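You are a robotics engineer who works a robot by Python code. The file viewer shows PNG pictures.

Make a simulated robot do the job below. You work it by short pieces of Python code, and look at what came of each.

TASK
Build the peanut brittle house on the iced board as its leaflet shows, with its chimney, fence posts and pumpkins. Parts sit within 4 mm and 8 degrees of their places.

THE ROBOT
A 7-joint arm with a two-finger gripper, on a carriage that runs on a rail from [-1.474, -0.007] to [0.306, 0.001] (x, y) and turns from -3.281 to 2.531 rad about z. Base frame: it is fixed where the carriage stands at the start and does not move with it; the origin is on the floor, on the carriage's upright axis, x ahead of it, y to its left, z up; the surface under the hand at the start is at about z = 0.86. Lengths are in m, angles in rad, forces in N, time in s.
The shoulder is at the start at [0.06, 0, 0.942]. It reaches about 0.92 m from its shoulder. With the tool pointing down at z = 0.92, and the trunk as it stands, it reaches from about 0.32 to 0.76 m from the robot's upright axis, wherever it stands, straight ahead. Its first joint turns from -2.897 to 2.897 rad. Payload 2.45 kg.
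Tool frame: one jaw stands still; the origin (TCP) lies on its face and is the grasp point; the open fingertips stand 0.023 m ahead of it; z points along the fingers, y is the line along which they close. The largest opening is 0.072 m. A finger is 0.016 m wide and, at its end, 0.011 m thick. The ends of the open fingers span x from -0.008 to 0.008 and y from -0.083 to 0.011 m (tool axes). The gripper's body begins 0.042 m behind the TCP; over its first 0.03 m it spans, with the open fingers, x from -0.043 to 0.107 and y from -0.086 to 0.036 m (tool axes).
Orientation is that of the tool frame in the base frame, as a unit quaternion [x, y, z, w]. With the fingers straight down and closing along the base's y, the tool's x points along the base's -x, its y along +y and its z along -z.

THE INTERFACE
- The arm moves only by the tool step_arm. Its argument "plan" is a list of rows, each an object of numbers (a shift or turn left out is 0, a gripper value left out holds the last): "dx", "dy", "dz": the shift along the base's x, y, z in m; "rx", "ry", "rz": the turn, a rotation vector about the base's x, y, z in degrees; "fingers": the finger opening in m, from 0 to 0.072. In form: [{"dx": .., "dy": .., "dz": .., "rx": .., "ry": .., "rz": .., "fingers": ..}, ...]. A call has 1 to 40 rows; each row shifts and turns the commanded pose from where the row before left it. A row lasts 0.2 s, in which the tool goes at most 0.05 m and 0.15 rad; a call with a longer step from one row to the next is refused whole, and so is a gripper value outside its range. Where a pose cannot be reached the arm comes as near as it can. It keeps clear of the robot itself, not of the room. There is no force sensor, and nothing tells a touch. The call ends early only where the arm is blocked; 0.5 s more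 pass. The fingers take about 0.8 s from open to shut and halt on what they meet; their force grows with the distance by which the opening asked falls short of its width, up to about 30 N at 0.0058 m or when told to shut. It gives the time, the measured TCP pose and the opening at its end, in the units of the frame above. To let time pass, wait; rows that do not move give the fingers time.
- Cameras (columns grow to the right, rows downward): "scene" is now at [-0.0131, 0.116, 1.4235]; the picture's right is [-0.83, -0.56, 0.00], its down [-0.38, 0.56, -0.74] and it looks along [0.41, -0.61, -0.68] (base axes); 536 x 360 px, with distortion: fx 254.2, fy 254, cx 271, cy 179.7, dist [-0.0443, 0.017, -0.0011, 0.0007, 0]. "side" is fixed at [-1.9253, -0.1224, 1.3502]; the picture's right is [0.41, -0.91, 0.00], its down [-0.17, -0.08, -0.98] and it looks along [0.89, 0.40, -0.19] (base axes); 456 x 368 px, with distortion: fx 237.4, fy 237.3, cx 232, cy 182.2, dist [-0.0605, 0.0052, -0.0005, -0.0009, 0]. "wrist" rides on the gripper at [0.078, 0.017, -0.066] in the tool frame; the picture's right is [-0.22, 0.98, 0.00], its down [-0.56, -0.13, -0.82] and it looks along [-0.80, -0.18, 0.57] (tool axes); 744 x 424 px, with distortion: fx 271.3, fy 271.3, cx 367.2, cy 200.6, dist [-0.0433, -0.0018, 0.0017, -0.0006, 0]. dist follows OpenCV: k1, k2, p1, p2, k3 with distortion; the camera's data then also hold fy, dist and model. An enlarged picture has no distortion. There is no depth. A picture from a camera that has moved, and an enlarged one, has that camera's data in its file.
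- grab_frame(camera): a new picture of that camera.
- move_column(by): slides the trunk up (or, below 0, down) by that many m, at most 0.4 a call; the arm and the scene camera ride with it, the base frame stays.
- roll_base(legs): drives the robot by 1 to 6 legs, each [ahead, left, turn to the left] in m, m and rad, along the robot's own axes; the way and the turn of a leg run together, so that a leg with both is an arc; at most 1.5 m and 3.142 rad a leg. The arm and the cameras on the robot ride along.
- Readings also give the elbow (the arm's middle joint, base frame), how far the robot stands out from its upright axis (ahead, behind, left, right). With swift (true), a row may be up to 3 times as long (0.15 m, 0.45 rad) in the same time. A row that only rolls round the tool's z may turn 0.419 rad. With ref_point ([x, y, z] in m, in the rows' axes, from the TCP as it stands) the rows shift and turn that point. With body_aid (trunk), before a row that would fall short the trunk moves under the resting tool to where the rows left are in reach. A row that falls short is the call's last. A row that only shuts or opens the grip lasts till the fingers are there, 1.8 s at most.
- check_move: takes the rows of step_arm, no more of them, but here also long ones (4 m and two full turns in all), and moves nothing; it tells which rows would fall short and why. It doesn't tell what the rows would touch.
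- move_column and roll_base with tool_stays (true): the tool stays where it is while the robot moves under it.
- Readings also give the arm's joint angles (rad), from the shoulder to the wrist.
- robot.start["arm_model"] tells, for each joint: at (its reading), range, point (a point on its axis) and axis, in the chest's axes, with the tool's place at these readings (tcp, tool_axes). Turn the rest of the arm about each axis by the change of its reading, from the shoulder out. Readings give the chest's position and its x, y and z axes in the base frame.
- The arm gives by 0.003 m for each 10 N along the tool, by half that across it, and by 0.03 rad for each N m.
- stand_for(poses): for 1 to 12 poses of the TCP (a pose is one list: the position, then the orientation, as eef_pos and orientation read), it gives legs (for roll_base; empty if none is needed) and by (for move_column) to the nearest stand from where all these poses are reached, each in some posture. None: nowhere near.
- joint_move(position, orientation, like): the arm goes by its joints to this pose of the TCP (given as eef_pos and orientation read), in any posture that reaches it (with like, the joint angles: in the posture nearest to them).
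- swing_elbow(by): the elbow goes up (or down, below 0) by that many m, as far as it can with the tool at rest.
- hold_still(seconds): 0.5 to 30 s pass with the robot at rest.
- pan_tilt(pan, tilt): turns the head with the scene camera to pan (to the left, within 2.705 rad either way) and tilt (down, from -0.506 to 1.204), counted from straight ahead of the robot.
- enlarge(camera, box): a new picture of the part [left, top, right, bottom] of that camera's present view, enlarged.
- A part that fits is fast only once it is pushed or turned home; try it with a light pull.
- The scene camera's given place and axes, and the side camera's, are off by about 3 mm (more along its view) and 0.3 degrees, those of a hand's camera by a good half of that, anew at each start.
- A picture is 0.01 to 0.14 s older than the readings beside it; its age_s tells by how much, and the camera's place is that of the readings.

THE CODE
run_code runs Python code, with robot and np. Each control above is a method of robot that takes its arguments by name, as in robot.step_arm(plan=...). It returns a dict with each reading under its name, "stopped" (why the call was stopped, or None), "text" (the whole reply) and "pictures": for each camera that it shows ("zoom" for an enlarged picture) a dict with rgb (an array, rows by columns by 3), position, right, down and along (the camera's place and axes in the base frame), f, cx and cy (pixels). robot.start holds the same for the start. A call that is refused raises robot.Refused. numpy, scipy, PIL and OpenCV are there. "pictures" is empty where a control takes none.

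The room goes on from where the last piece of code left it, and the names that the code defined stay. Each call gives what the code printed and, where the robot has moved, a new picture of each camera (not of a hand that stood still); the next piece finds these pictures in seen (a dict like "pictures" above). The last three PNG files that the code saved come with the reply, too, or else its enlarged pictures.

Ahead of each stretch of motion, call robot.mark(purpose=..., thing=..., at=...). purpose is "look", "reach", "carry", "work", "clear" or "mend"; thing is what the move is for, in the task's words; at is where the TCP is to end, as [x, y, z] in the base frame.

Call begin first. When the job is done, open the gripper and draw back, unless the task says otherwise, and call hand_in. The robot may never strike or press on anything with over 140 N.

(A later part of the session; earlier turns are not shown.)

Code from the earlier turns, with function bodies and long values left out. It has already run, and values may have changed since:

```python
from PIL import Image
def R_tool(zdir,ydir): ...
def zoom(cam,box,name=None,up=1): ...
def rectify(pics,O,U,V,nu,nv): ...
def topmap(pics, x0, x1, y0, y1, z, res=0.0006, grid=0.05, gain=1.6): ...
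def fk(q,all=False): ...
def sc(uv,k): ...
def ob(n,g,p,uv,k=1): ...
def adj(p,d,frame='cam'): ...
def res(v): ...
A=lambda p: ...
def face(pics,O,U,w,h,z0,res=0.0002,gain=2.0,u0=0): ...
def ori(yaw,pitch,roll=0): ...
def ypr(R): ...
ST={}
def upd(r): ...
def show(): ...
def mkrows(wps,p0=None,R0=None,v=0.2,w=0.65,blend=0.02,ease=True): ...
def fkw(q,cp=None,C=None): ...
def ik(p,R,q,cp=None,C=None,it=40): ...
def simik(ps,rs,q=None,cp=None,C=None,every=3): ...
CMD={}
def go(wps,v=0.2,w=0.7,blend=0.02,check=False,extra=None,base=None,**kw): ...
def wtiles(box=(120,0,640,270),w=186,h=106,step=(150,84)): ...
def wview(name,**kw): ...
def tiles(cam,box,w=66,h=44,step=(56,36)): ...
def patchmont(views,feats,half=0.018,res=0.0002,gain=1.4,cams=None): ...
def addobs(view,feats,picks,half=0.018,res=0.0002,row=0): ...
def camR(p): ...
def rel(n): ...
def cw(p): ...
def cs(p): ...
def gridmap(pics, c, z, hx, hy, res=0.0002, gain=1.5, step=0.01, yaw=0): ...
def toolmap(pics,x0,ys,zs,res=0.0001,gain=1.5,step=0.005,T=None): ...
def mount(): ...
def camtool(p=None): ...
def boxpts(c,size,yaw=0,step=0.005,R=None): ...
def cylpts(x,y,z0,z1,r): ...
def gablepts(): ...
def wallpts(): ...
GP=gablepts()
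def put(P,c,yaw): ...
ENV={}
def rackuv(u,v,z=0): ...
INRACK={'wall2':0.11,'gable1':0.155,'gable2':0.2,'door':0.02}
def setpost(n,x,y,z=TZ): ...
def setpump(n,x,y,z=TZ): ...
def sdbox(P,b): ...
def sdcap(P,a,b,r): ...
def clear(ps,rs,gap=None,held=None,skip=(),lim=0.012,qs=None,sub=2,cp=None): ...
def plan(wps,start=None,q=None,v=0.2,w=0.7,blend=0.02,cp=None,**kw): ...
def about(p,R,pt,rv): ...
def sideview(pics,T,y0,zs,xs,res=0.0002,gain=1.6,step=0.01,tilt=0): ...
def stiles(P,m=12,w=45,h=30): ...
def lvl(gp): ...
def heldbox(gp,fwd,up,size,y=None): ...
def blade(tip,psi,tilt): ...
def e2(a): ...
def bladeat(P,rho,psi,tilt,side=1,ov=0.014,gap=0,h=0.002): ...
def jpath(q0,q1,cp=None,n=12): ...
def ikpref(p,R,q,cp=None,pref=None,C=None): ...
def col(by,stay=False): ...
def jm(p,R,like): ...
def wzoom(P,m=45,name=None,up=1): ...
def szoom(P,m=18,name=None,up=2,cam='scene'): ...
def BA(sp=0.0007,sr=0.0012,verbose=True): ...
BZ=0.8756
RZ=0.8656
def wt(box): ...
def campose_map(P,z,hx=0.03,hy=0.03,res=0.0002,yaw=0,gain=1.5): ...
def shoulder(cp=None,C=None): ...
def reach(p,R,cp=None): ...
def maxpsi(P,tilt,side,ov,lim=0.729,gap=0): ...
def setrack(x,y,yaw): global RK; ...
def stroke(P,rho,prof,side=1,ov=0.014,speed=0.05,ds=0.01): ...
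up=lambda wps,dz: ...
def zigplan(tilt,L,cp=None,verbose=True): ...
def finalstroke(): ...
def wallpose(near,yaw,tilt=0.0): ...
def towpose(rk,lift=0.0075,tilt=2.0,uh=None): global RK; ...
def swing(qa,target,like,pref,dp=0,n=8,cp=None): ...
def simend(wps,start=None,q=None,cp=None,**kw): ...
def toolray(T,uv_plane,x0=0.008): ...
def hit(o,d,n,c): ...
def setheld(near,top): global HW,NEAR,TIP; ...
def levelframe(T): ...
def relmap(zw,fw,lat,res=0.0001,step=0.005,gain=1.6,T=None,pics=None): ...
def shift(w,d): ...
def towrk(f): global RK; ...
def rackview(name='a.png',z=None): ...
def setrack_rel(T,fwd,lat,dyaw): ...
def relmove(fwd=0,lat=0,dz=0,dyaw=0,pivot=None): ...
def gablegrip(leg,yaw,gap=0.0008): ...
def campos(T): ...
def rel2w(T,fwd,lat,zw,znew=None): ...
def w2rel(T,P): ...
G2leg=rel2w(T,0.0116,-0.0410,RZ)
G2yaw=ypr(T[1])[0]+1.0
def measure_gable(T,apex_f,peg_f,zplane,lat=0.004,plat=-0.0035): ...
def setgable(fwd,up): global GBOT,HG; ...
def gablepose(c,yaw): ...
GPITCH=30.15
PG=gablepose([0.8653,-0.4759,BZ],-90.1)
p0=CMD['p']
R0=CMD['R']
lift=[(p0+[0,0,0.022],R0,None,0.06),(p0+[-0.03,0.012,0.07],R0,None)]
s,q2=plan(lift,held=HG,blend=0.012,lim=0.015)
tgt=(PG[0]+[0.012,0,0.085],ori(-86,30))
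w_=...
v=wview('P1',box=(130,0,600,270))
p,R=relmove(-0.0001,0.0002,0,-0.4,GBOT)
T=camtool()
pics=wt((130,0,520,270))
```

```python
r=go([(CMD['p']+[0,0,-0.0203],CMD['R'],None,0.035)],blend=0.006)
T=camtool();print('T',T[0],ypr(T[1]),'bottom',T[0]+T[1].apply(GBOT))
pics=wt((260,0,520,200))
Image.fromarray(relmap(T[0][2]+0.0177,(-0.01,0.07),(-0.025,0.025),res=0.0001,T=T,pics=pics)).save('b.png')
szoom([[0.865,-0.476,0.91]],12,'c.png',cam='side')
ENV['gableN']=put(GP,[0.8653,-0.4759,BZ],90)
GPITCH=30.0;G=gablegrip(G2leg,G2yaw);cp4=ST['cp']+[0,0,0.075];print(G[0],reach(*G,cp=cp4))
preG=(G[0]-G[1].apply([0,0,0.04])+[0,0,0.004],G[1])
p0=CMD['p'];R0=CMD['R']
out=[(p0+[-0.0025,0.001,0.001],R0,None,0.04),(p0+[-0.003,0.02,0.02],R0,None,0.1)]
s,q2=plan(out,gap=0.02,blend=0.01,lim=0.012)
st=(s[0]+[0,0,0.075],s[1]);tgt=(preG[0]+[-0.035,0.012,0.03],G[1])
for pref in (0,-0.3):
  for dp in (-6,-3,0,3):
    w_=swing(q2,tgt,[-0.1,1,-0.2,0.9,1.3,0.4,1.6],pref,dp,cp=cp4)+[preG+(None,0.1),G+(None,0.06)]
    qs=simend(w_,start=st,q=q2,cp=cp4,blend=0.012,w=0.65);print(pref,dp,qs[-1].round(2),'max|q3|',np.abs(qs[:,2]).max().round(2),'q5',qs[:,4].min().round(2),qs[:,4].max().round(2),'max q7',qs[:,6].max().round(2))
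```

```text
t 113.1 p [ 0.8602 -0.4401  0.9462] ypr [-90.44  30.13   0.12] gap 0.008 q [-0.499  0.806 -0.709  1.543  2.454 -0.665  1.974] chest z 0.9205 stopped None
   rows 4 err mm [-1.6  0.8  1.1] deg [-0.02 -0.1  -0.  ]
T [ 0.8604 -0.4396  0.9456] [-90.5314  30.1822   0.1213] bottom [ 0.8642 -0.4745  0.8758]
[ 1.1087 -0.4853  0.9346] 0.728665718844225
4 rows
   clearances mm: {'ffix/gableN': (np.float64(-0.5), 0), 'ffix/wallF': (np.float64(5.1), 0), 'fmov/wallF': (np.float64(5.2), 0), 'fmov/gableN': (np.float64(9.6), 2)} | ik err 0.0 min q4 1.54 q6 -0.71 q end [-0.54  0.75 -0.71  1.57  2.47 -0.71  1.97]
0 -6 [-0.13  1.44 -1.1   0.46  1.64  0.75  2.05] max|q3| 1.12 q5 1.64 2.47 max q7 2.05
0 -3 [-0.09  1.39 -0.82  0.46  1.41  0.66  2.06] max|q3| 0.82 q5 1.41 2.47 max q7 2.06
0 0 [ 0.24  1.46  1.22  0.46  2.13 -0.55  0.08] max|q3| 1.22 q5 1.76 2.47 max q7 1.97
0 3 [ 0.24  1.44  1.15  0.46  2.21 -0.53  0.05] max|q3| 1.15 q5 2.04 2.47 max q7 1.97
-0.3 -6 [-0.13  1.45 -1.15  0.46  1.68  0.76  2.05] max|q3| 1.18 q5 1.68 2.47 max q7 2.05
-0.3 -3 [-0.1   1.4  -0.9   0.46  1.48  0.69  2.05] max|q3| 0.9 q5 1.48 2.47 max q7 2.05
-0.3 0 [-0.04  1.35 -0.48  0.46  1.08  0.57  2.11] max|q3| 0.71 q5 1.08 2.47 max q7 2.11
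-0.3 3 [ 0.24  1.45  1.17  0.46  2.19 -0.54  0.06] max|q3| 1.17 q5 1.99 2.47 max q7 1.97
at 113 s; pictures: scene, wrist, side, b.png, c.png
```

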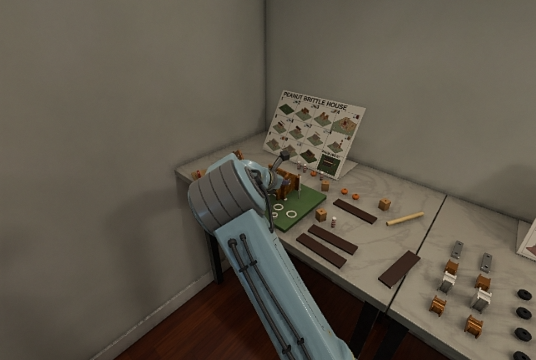

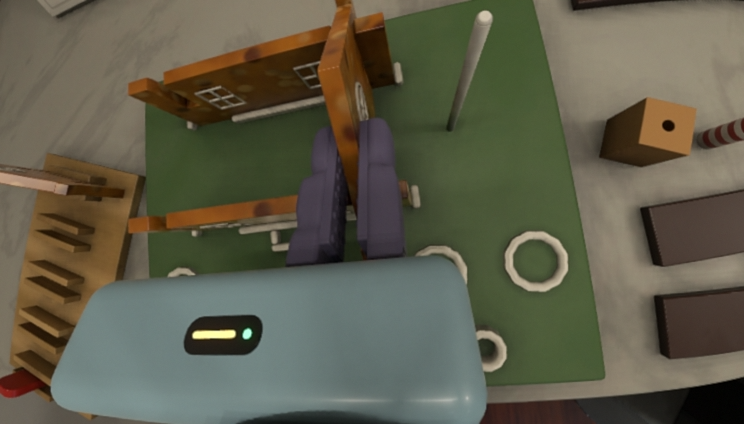

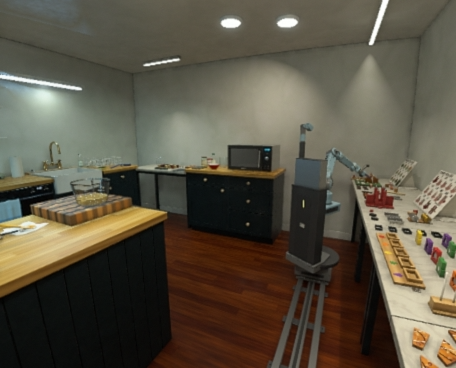

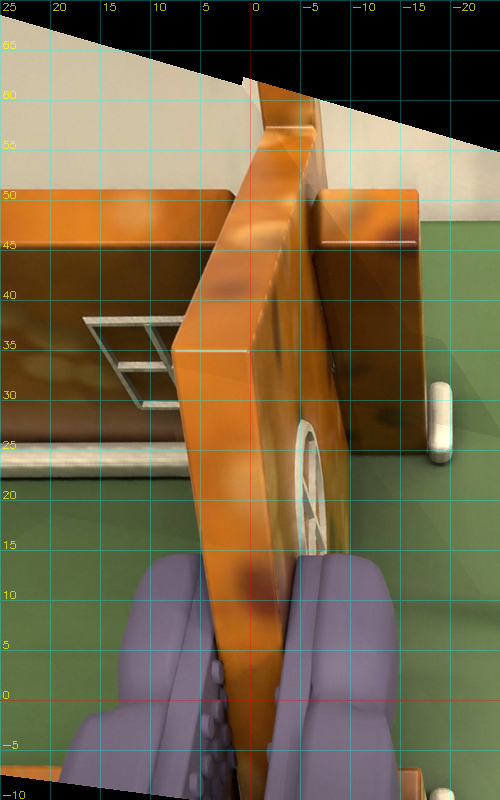

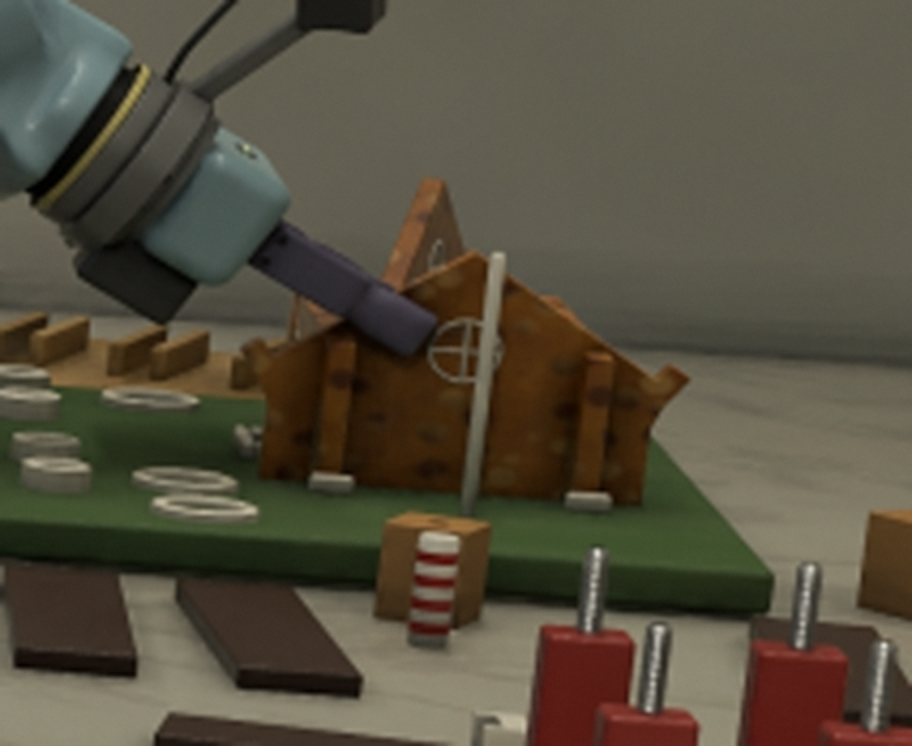

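```python
w_=swing(q2,tgt,[-0.1,1,-0.2,0.9,1.3,0.4,1.6],0,-3,cp=cp4)+[preG+(None,0.1)]
w_[1]=w_[1][:2]+(0.028,)
s,q=plan(w_,start=st,q=q2,cp=cp4,gap=0.028,blend=0.012,w=0.65,lim=0.025)
s,q=plan([G+(None,0.06)],start=s,q=q,cp=cp4,gap=0.028,blend=0.012,w=0.65,lim=0.025)
robot.mark(purpose='clear',thing='first gable',at=[float(x) for x in st[0]])
r=upd(robot.step_arm(plan=[{'fingers':0.02}]))
r=go(out,blend=0.01);col(0.075)
robot.mark(purpose='reach',thing='second gable in the rack',at=[float(x) for x in G[0]])
r=go(w_,blend=0.012,w=0.65)
T=camtool();print('T',T[0],ypr(T[1]))
pics=wt((130,0,560,270))
Image.fromarray(np.hstack([relmap(RZ+0.0875,(0.02,0.10),(-0.025,0.025),res=0.0001,T=T,pics=pics),relmap(RZ,(-0.01,0.15),(-0.03,0.21),res=0.0002,step=0.01,T=T,pics=pics)])).save('a.png')
szoom([[0.90,-0.476,0.91]],14,'c.png',cam='side')
```

```text
14 rows
   clearances mm: {'ffix/gable2': (np.float64(16.7), 14)} | ik err 0.0 min q4 0.86 q6 -0.71 q end [-0.18  1.2  -0.71  0.86  1.58  0.66  1.68]
6 rows
   clearances mm: {'ffix/gable2': (np.float64(-0.6), 5), 'motor/gable2': (np.float64(17.6), 6), 'fmov/gable2': (np.float64(20.1), 4), 'body/gable2': (np.float64(23.0), 6), 'motor/wallF': (np.float64(23.2), 3)} | ik err 0.0 min q4 0.46 q6 0.66 q end [-0.09  1.39 -0.82  0.46  1.41  0.67  2.06]
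t 114.9 p [ 0.8579 -0.4206  0.966 ] ypr [-90.49  30.09   0.17] gap 0.0202 q [-0.541  0.756 -0.714  1.571  2.463 -0.707  1.974] chest z 0.9205 stopped None
   rows 4 err mm [-0.9  0.3  0.9] deg [-0.06 -0.14 -0.07]
t 116.3 p [ 0.8586 -0.422   1.0412] ypr [-90.44  30.13   0.12] gap 0.0202 q [-0.539  0.756 -0.712  1.573  2.461 -0.707  1.976] chest z 0.9946 stopped None
t 119.6 p [ 1.077  -0.4743  0.9601] ypr [-18.74  30.04  -0.14] gap 0.028 q [-0.169  1.194 -0.684  0.853  1.562  0.644  1.677] chest z 0.9947 stopped None
   rows 14 err mm [ 1.1 -0.1  1.5] deg [-0.1   0.08 -0.03]
T [ 1.0753 -0.4738  0.9575] [-18.8471  30.0002  -0.1717]
at 120 s; pictures: scene, wrist, side, a.png, c.png
```

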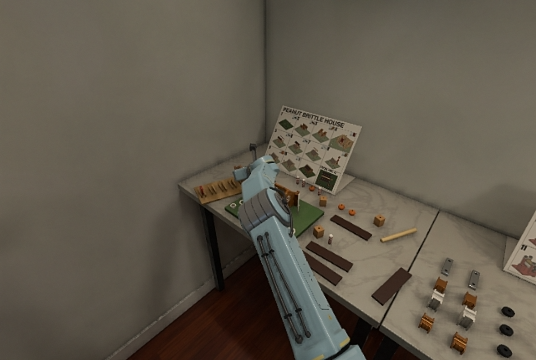

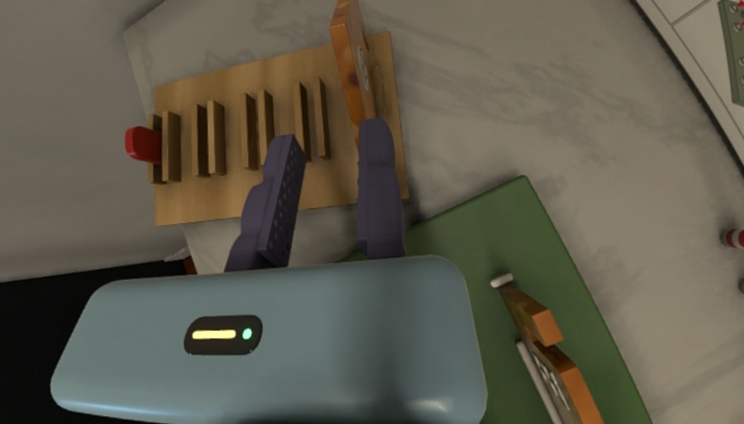

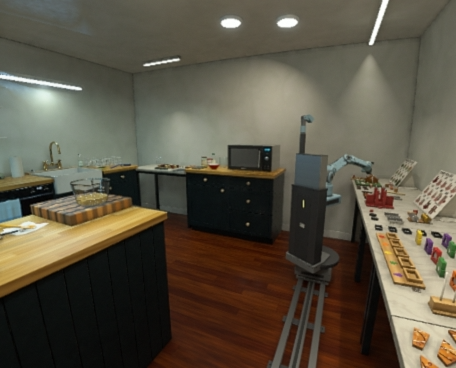

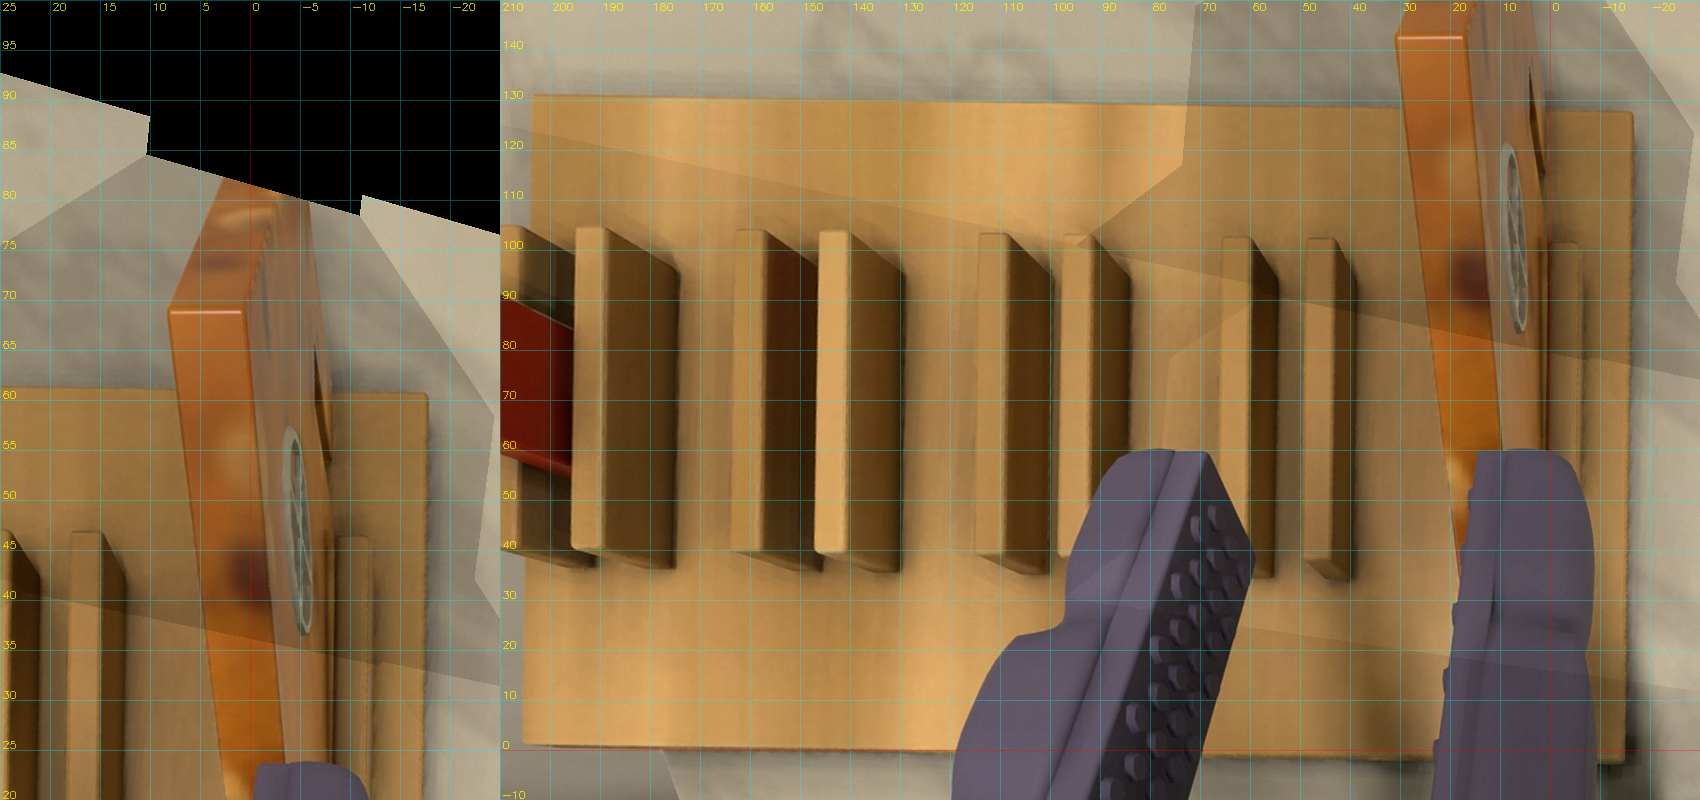

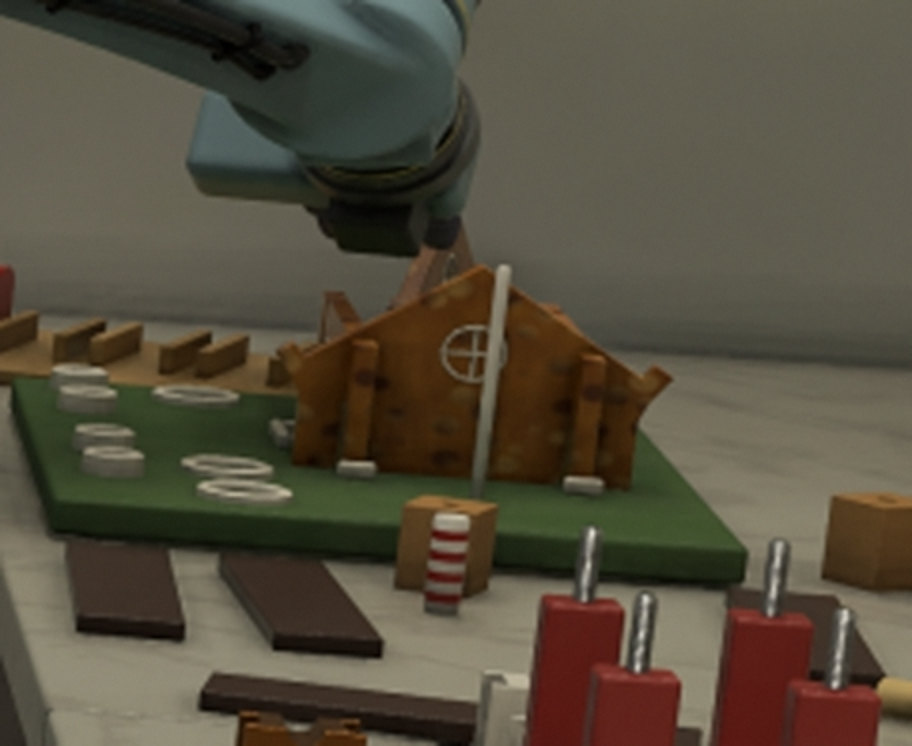

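```python
g=relmove(0.0345,-0.0005,-0.0243,0.0)
r=go([g+(None,0.06)],blend=0.008,extra=[{'fingers':0.0}])
T=camtool();print('T',T[0],ypr(T[1]))
pics=wt((260,0,520,200))
Image.fromarray(relmap(T[0][2]+0.0177,(-0.01,0.07),(-0.025,0.025),res=0.0001,T=T,pics=pics)).save('b.png')
GPITCH=30.05;setgable(0.0349,0.0177)
del INRACK['gable2'];del ENV['gable2']
PG=gablepose([0.9752,-0.4760,BZ],-90.4);print(PG[0],reach(*PG))
p0=CMD['p'];R0=CMD['R']
lift=[(p0+[0,0,0.022],R0,None,0.06),(p0+[-0.025,0.012,0.07],R0,None)]
s,q2=plan(lift,held=HG,blend=0.012,lim=0.015)
tgt=(PG[0]+[0.012,0,0.082],ori(-86,30))
for pref in (0,-0.3):
  for dp in (-6,-3,0):
    w_=lift+swing(q2,tgt,[0,0.7,0,1.6,1.7,-1.0,2.2],pref,dp)+[(PG[0]+[0,0,0.072],PG[1],None,0.1),(PG[0]+[0,0,0.058],PG[1],None,0.06)]
    qs=simend(w_,blend=0.012,w=0.65);print(pref,dp,qs[-1].round(2),'max|q3|',np.abs(qs[:,2]).max().round(2),'max q7',qs[:,6].max().round(2),'max q5',qs[:,4].max().round(2))
```

```text
t 121.6 p [ 1.1086 -0.4871  0.9345] ypr [-18.68  29.7    0.35] gap 0.0082 q [-0.086  1.389 -0.794  0.449  1.388  0.654  2.063] chest z 0.9947 stopped None
   rows 6 err mm [ 0.2 -1.4  0.2] deg [ 0.19 -0.39 -0.21]
T [ 1.1083 -0.487   0.9348] [-18.451   29.7965   0.4432]
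[ 0.9714 -0.4411  0.9454] 0.6699017370078227
6 rows
   clearances mm: {'held/rack': (np.float64(-1.1), 0), 'held/table': (np.float64(5.8), 0)} | ik err 0.0 min q4 0.43 q6 0.66 q end [-0.17  1.18 -0.76  0.74  1.41  0.71  1.88]
0 -6 [-0.43  1.06 -0.68  1.02  2.86 -0.94  1.78] max|q3| 1.02 max q7 2.1 max q5 2.86
0 -3 [-0.38  1.03 -0.55  1.02  2.72 -0.99  1.86] max|q3| 0.83 max q7 2.1 max q5 2.72
0 0 [-0.37  1.82 -2.57  1.03  1.27  1.68  3.  ] max|q3| 2.57 max q7 3.0 max q5 1.72
-0.3 -6 [-0.43  1.06 -0.68  1.02  2.86 -0.94  1.78] max|q3| 1.06 max q7 2.1 max q5 2.86
-0.3 -3 [-0.4   1.04 -0.6   1.02  2.78 -0.97  1.83] max|q3| 0.87 max q7 2.1 max q5 2.78
-0.3 0 [-0.25  0.98 -0.24  1.02  2.46 -1.11  2.02] max|q3| 0.82 max q7 2.1 max q5 2.47
at 122 s; pictures: scene, wrist, side, b.png
```

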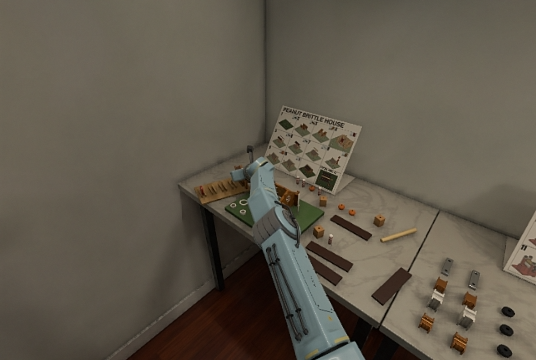

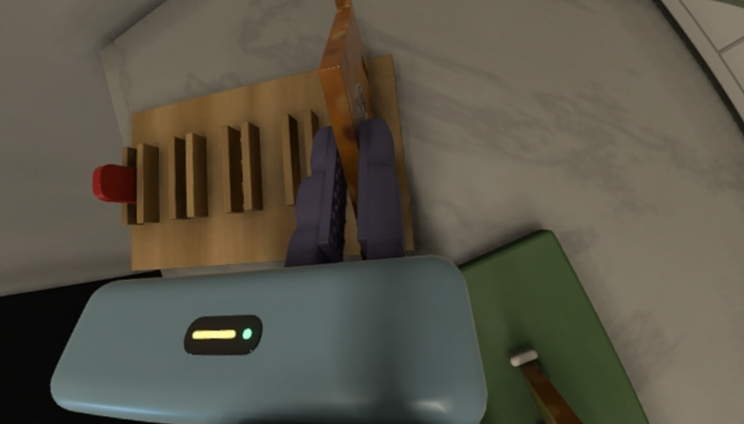

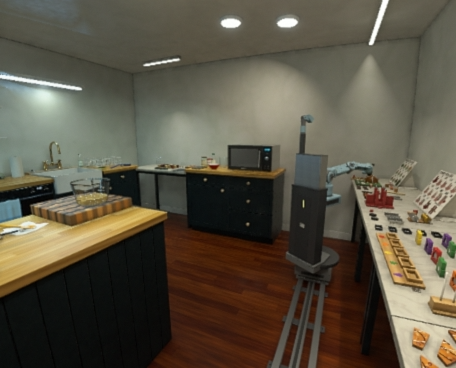

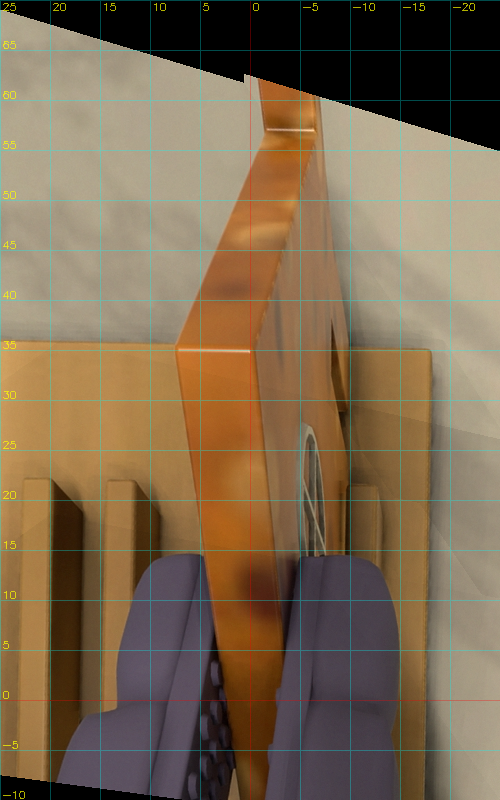

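```python
GPITCH=29.9;setgable(0.0350,0.0177);PG=gablepose([0.9752,-0.4760,BZ],-90.4)
w_=lift+swing(q2,tgt,[0,0.7,0,1.6,1.7,-1.0,2.2],0,-3)+[(PG[0]+[0,0,0.072],PG[1],None,0.1),(PG[0]+[0,0,0.058],PG[1],None,0.06)]
plan(w_,held=HG,blend=0.012,w=0.65,lim=0.02);print(robot.check_move(plan=mkrows(w_,CMD['p'],CMD['R'],blend=0.012,w=0.65)[0])['text'])
robot.mark(purpose='carry',thing='second gable, to the far notches',at=[float(x) for x in PG[0]])
r=go(w_,blend=0.012,w=0.65)
T=camtool();print('T',T[0],ypr(T[1]),'bottom',T[0]+T[1].apply(GBOT))
pics=wt((260,0,744,300))
Image.fromarray(relmap(BZ+0.055,(-0.03,0.11),(-0.15,0.04),res=0.00013,step=0.01,T=T,pics=pics)).save('a.png')
Image.fromarray(relmap(T[0][2]+0.0177,(-0.01,0.07),(-0.025,0.025),res=0.0001,T=T,pics=pics)).save('b.png')
```

```text
18 rows
   clearances mm: {'held/rack': (np.float64(-1.3), 0), 'held/wallB': (np.float64(4.6), 18), 'held/wallF': (np.float64(4.7), 18), 'held/table': (np.float64(5.6), 0)} | ik err 0.0 min q4 0.43 q6 -1.0 q end [-0.38  1.03 -0.55  1.02  2.72 -0.99  1.87]
every row is in reach
t 125.7 p [ 0.9713 -0.4406  1.0052] ypr [-90.32  29.8    0.15] gap 0.0081 q [-0.311  0.998 -0.382  1.021  2.566 -1.051  1.963] chest z 0.9945 stopped None
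   rows 18 err mm [-0.1  0.4  1.8] deg [-0.1  -0.13  0.01]
T [ 0.9722 -0.4415  1.0047] [-90.4277  29.905    0.1086] bottom [ 0.976  -0.4765  0.9349]
at 126 s; pictures: scene, wrist, side, a.png, b.png
```

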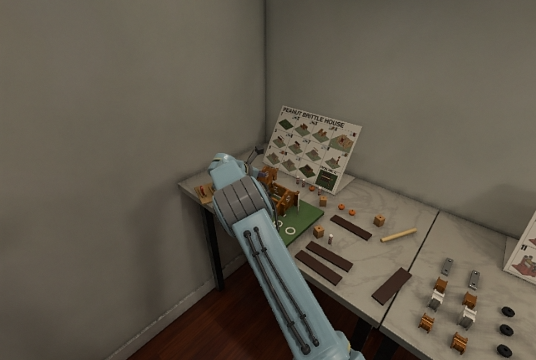

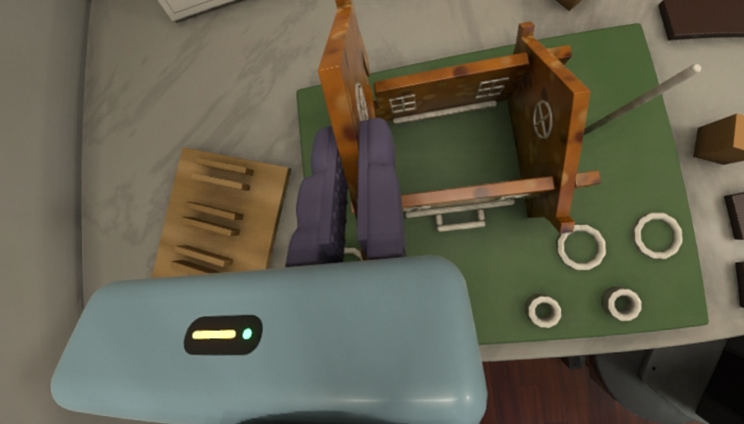

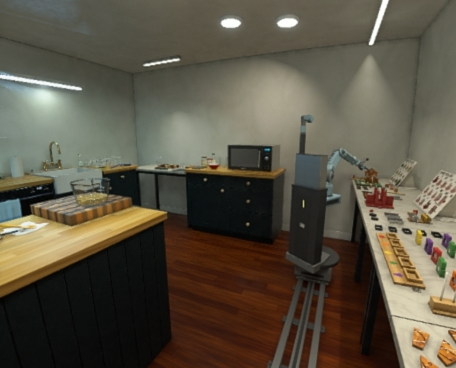

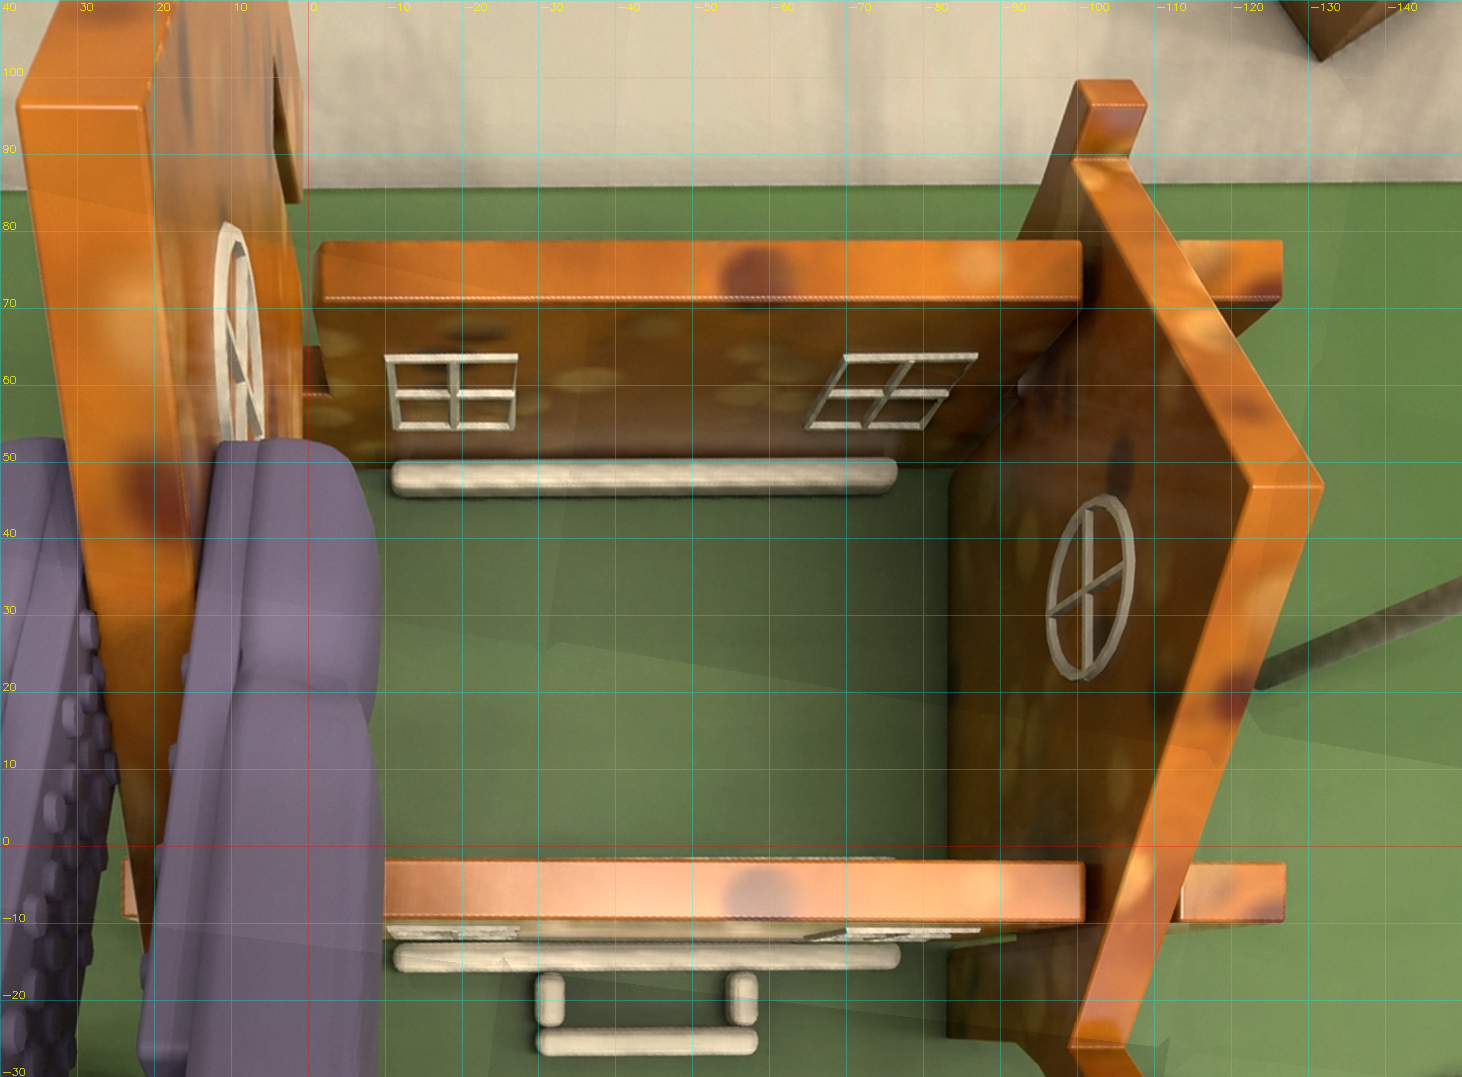

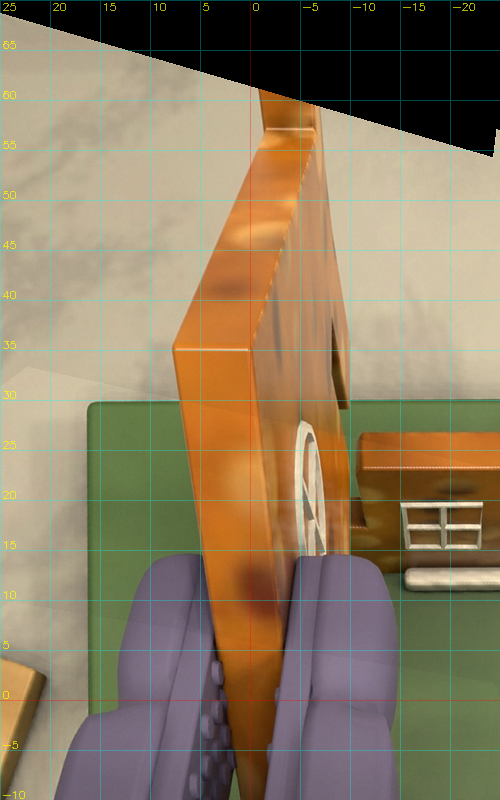

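```python
p,R=relmove(-0.0002,0.0001,0,0.0,GBOT)
r=go([(p+[0,0,-0.003],R,None,0.05),(p+[0,0,-0.026],R,None,0.06),(p+[0,0,-0.038],R,None,0.025),(p+[0,0,-0.0588],R,None,0.035)],blend=0.006)
T=camtool();print('T',T[0],ypr(T[1]),'bottom',T[0]+T[1].apply(GBOT))
pics=wt((260,0,744,300))
Image.fromarray(relmap(BZ+0.055,(-0.03,0.11),(-0.15,0.04),res=0.0002,step=0.01,T=T,pics=pics)).save('a.png')
Image.fromarray(relmap(T[0][2]+0.0177,(-0.01,0.07),(-0.13,0.025),res=0.0002,T=T,pics=pics,step=0.01)).save('b.png')
szoom([[0.92,-0.476,0.92]],14,'c.png',cam='side')
```

```text
t 127.9 p [ 0.971  -0.4404  0.9461] ypr [-90.23  29.73   0.23] gap 0.0081 q [-0.326  1.077 -0.408  1.061  2.515 -0.976  2.054] chest z 0.9946 stopped None
   rows 9 err mm [-0.5  0.4  1.5] deg [-0.17 -0.2   0.05]
T [ 0.972  -0.4419  0.9451] [-90.3069  29.7917   0.1703] bottom [ 0.976  -0.4771  0.8754]
at 128 s; pictures: scene, wrist, side, a.png, b.png, c.png
```

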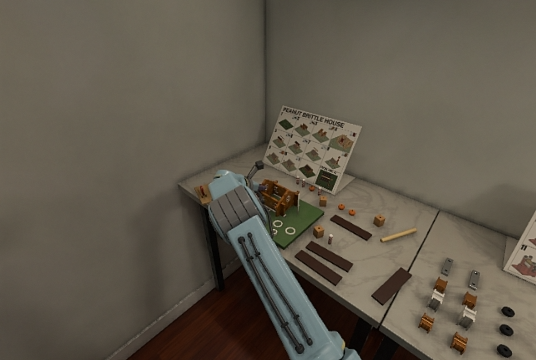

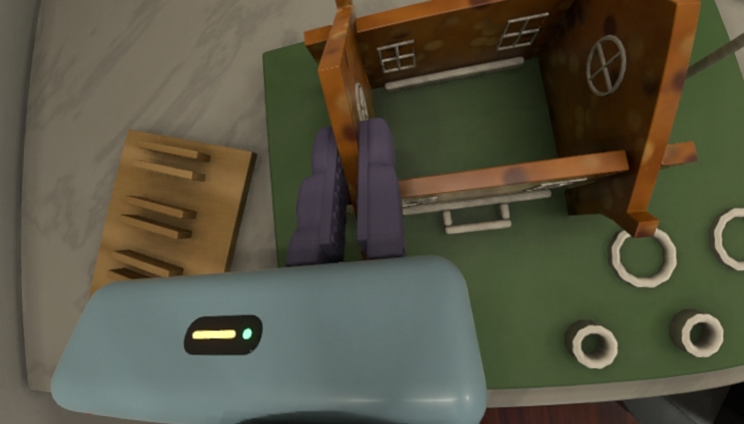

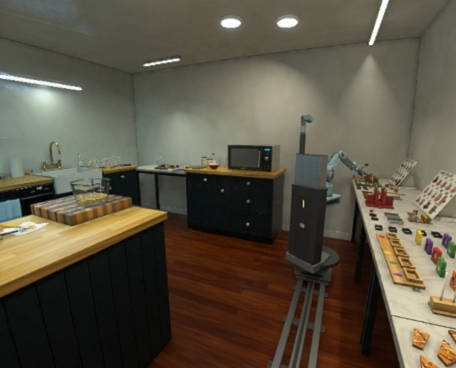

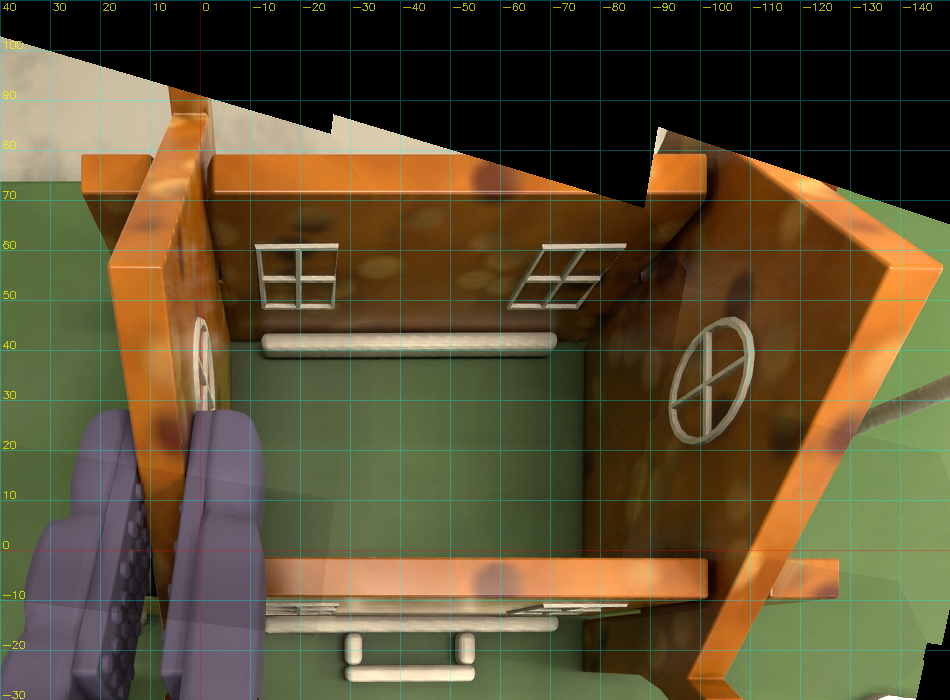

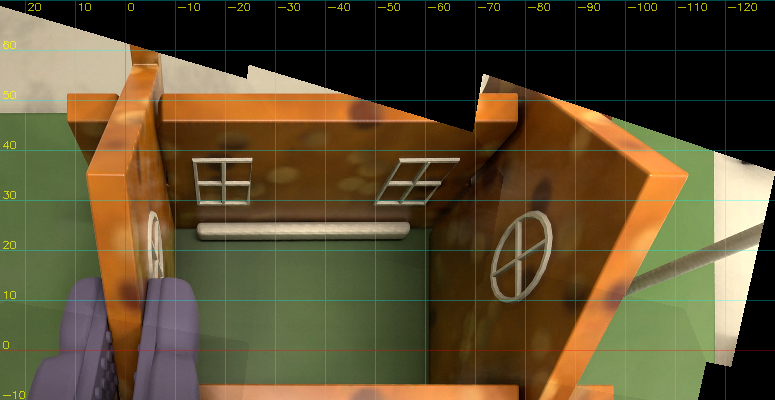

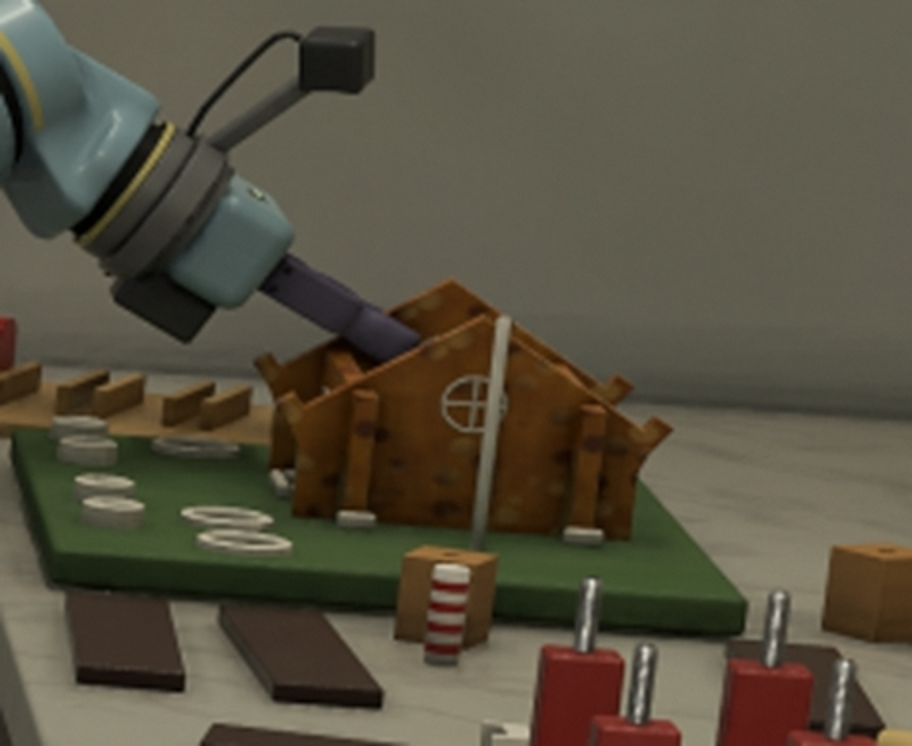

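```python
ENV['gableF']=put(GP,[0.9752,-0.4759,BZ],90)
setrack(*RK)
Rd=ori(RK[2],30);tipsD=rackuv(0.067,0.02+0.0048,RZ+0.0265);GD=(tipsD-Rd.apply([0,0,0.023]),Rd);print(GD[0],reach(*GD))
preD=(GD[0]-Rd.apply([0,0,0.035])+[0,0,0.006],Rd)
p0=CMD['p'];R0=CMD['R']
out=[(p0+[-0.0025,0.001,0.001],R0,None,0.04),(p0+[-0.003,0.022,0.022],R0,None,0.1),(p0+[0.0,0.04,0.055],R0,None)]
s,q2=plan(out,gap=0.02,blend=0.01,lim=0.012)
tgt=(preD[0]+[-0.025,0.009,0.035],Rd)
for pref in (0,-0.3):
  for dp in (-6,-3,0):
    w_=out+swing(q2,tgt,[-0.2,1,-0.2,0.9,1.3,0.4,1.6],pref,dp)+[preD+(None,0.1),GD+(None,0.06)]
    qs=simend(w_,blend=0.012,w=0.65);print(pref,dp,qs[-1].round(2),'max|q3|',np.abs(qs[:,2]).max().round(2),'q5',qs[:,4].min().round(2),qs[:,4].max().round(2),'max q7',qs[:,6].max().round(2),'min|q6| end',np.abs(qs[-8:,5]).min().round(2))
```

```text
[ 1.1788 -0.3202  0.9036] 0.7171365703502379
5 rows
   clearances mm: {'ffix/gableF': (np.float64(-0.4), 0), 'ffix/wallF': (np.float64(4.6), 0), 'fmov/wallF': (np.float64(4.8), 0), 'fmov/gableF': (np.float64(9.6), 2)} | ik err 0.0 min q4 1.06 q6 -1.06 q end [-0.39  0.96 -0.4   1.11  2.55 -1.06  2.04]
0 -6 [-0.05  1.33  0.57  0.64  1.99 -0.33  0.82] max|q3| 0.57 q5 1.82 2.53 max q7 2.06 min|q6| end 0.01
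0 -3 [-0.06  1.32  0.53  0.64  2.04 -0.32  0.8 ] max|q3| 0.53 q5 1.94 2.53 max q7 2.06 min|q6| end 0.01
0 0 [-0.06  1.32  0.49  0.64  2.09 -0.3   0.78] max|q3| 0.49 q5 2.01 2.54 max q7 2.06 min|q6| end 0.01
-0.3 -6 [-0.44  1.42 -1.01  0.64  1.55  0.5   2.26] max|q3| 1.01 q5 1.55 2.53 max q7 2.31 min|q6| end 0.49
-0.3 -3 [-0.41  1.38 -0.84  0.64  1.41  0.43  2.27] max|q3| 0.84 q5 1.41 2.53 max q7 2.27 min|q6| end 0.34
-0.3 0 [-0.37  1.34 -0.64  0.64  1.21  0.35  2.33] max|q3| 0.64 q5 1.21 2.53 max q7 2.33 min|q6| end 0.08
at 128 s; pictures: none, as the robot has not moved
```

```python
import inspect
from PIL import Image
for c in ['scene','wrist','side']:
    p=robot.grab_frame(camera=c)['pictures'][c]
    Image.fromarray(p['rgb']).resize((p['rgb'].shape[1]*2,p['rgb'].shape[0]*2),Image.LANCZOS).save(f'{c}.png')
print(list(ENV.keys()))
W=out+swing(q2,tgt,[-0.2,1,-0.2,0.9,1.3,0.4,1.6],-0.3,-4)+[preD+(None,0.1)]
e,qe=plan(W,blend=0.012,w=0.65,gap=0.02); print(qe)
```

```text
['rack', 'door', 'board', 'icing', 'rings', 'stick', 'pA', 'pB', 'pC', 'pD', 'kP', 'k1', 'k2', 'c1', 'c2', 'c3', 'slabs', 'leaflet', 'wallB', 'wallF', 'gableN', 'gableF']
17 rows
   clearances mm: {'ffix/gableF': (np.float64(-0.4), 0), 'ffix/wallF': (np.float64(4.6), 0), 'fmov/wallF': (np.float64(4.8), 0), 'fmov/gableF': (np.float64(9.6), 2)} | ik err 0.0 min q4 0.93 q6 -1.02 q end [-0.5   1.25 -0.84  0.93  1.7   0.45  1.89]
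[-0.5024  1.2499 -0.8376  0.9344  1.7041  0.4517  1.8928]
at 128 s; pictures: scene.png, wrist.png, side.png
```

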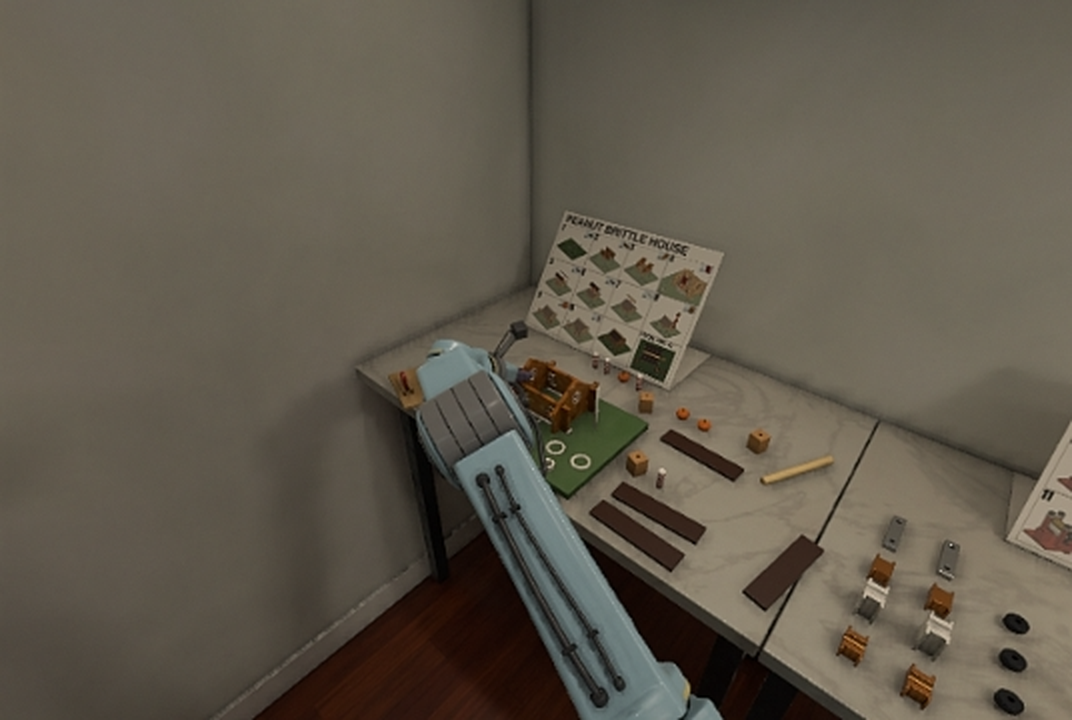

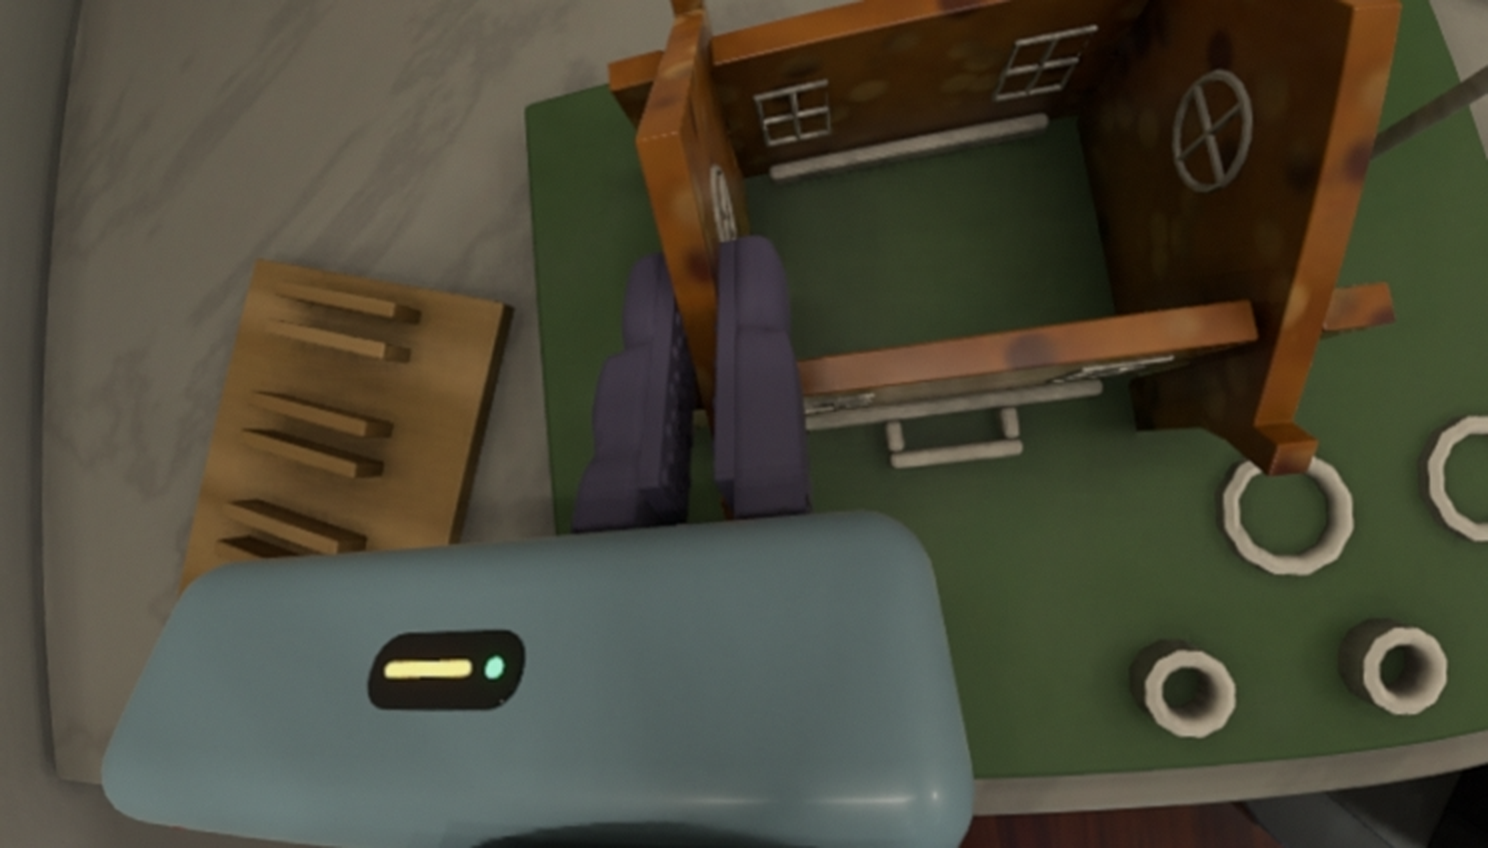

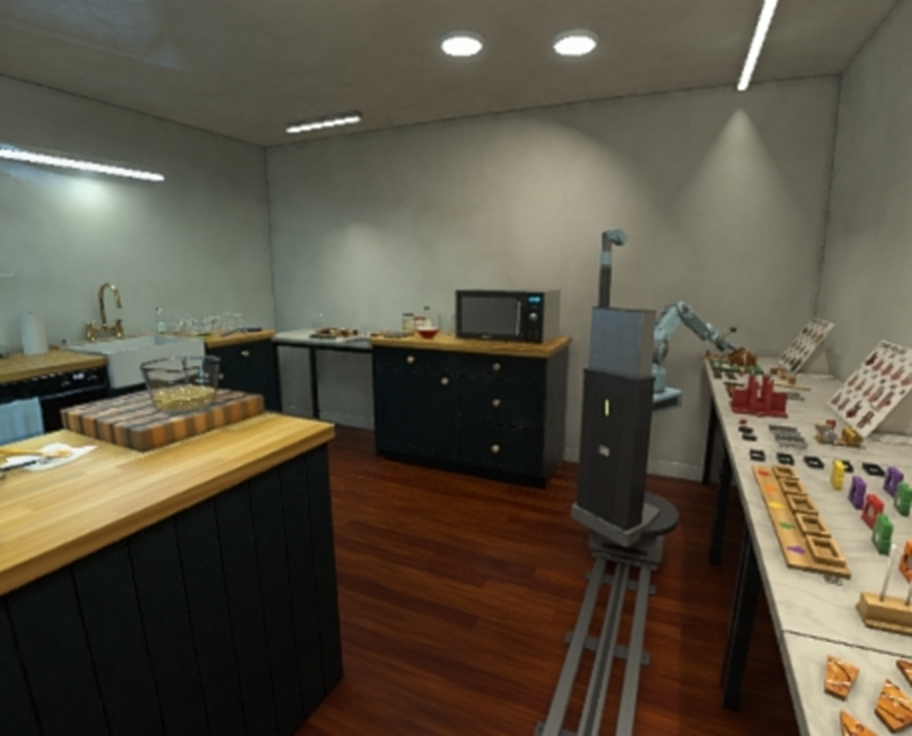

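```python
robot.mark(purpose='clear',thing='gable',at=[float(x) for x in out[-1][0]])
upd(robot.step_arm(plan=[{'fingers':0.02}])); show()
robot.mark(purpose='reach',thing='door',at=[float(x) for x in GD[0]])
W=out+swing(q2,tgt,[-0.2,1,-0.2,0.9,1.3,0.4,1.6],-0.3,-4)+[preD+(None,0.1)]
W[4]=W[4][:2]+(0.028,)
r=go(W,blend=0.012,w=0.65)
```

```text
t 128.5 p [ 0.9723 -0.4407  0.9445] ypr [-90.44  29.91   0.12] gap 0.02 q [-0.326  1.077 -0.407  1.061  2.515 -0.976  2.053] chest z 0.9945 stopped None
t 132.3 p [ 1.1496 -0.3107  0.93  ] ypr [-19.77  29.92   0.2 ] gap 0.028 q [-0.49   1.232 -0.792  0.944  1.702  0.429  1.868] chest z 0.9944 stopped None
   rows 17 err mm [-0.6 -0.7  2.9] deg [ 0.14 -0.13 -0.12]
at 132 s; pictures: scene, wrist, side
```

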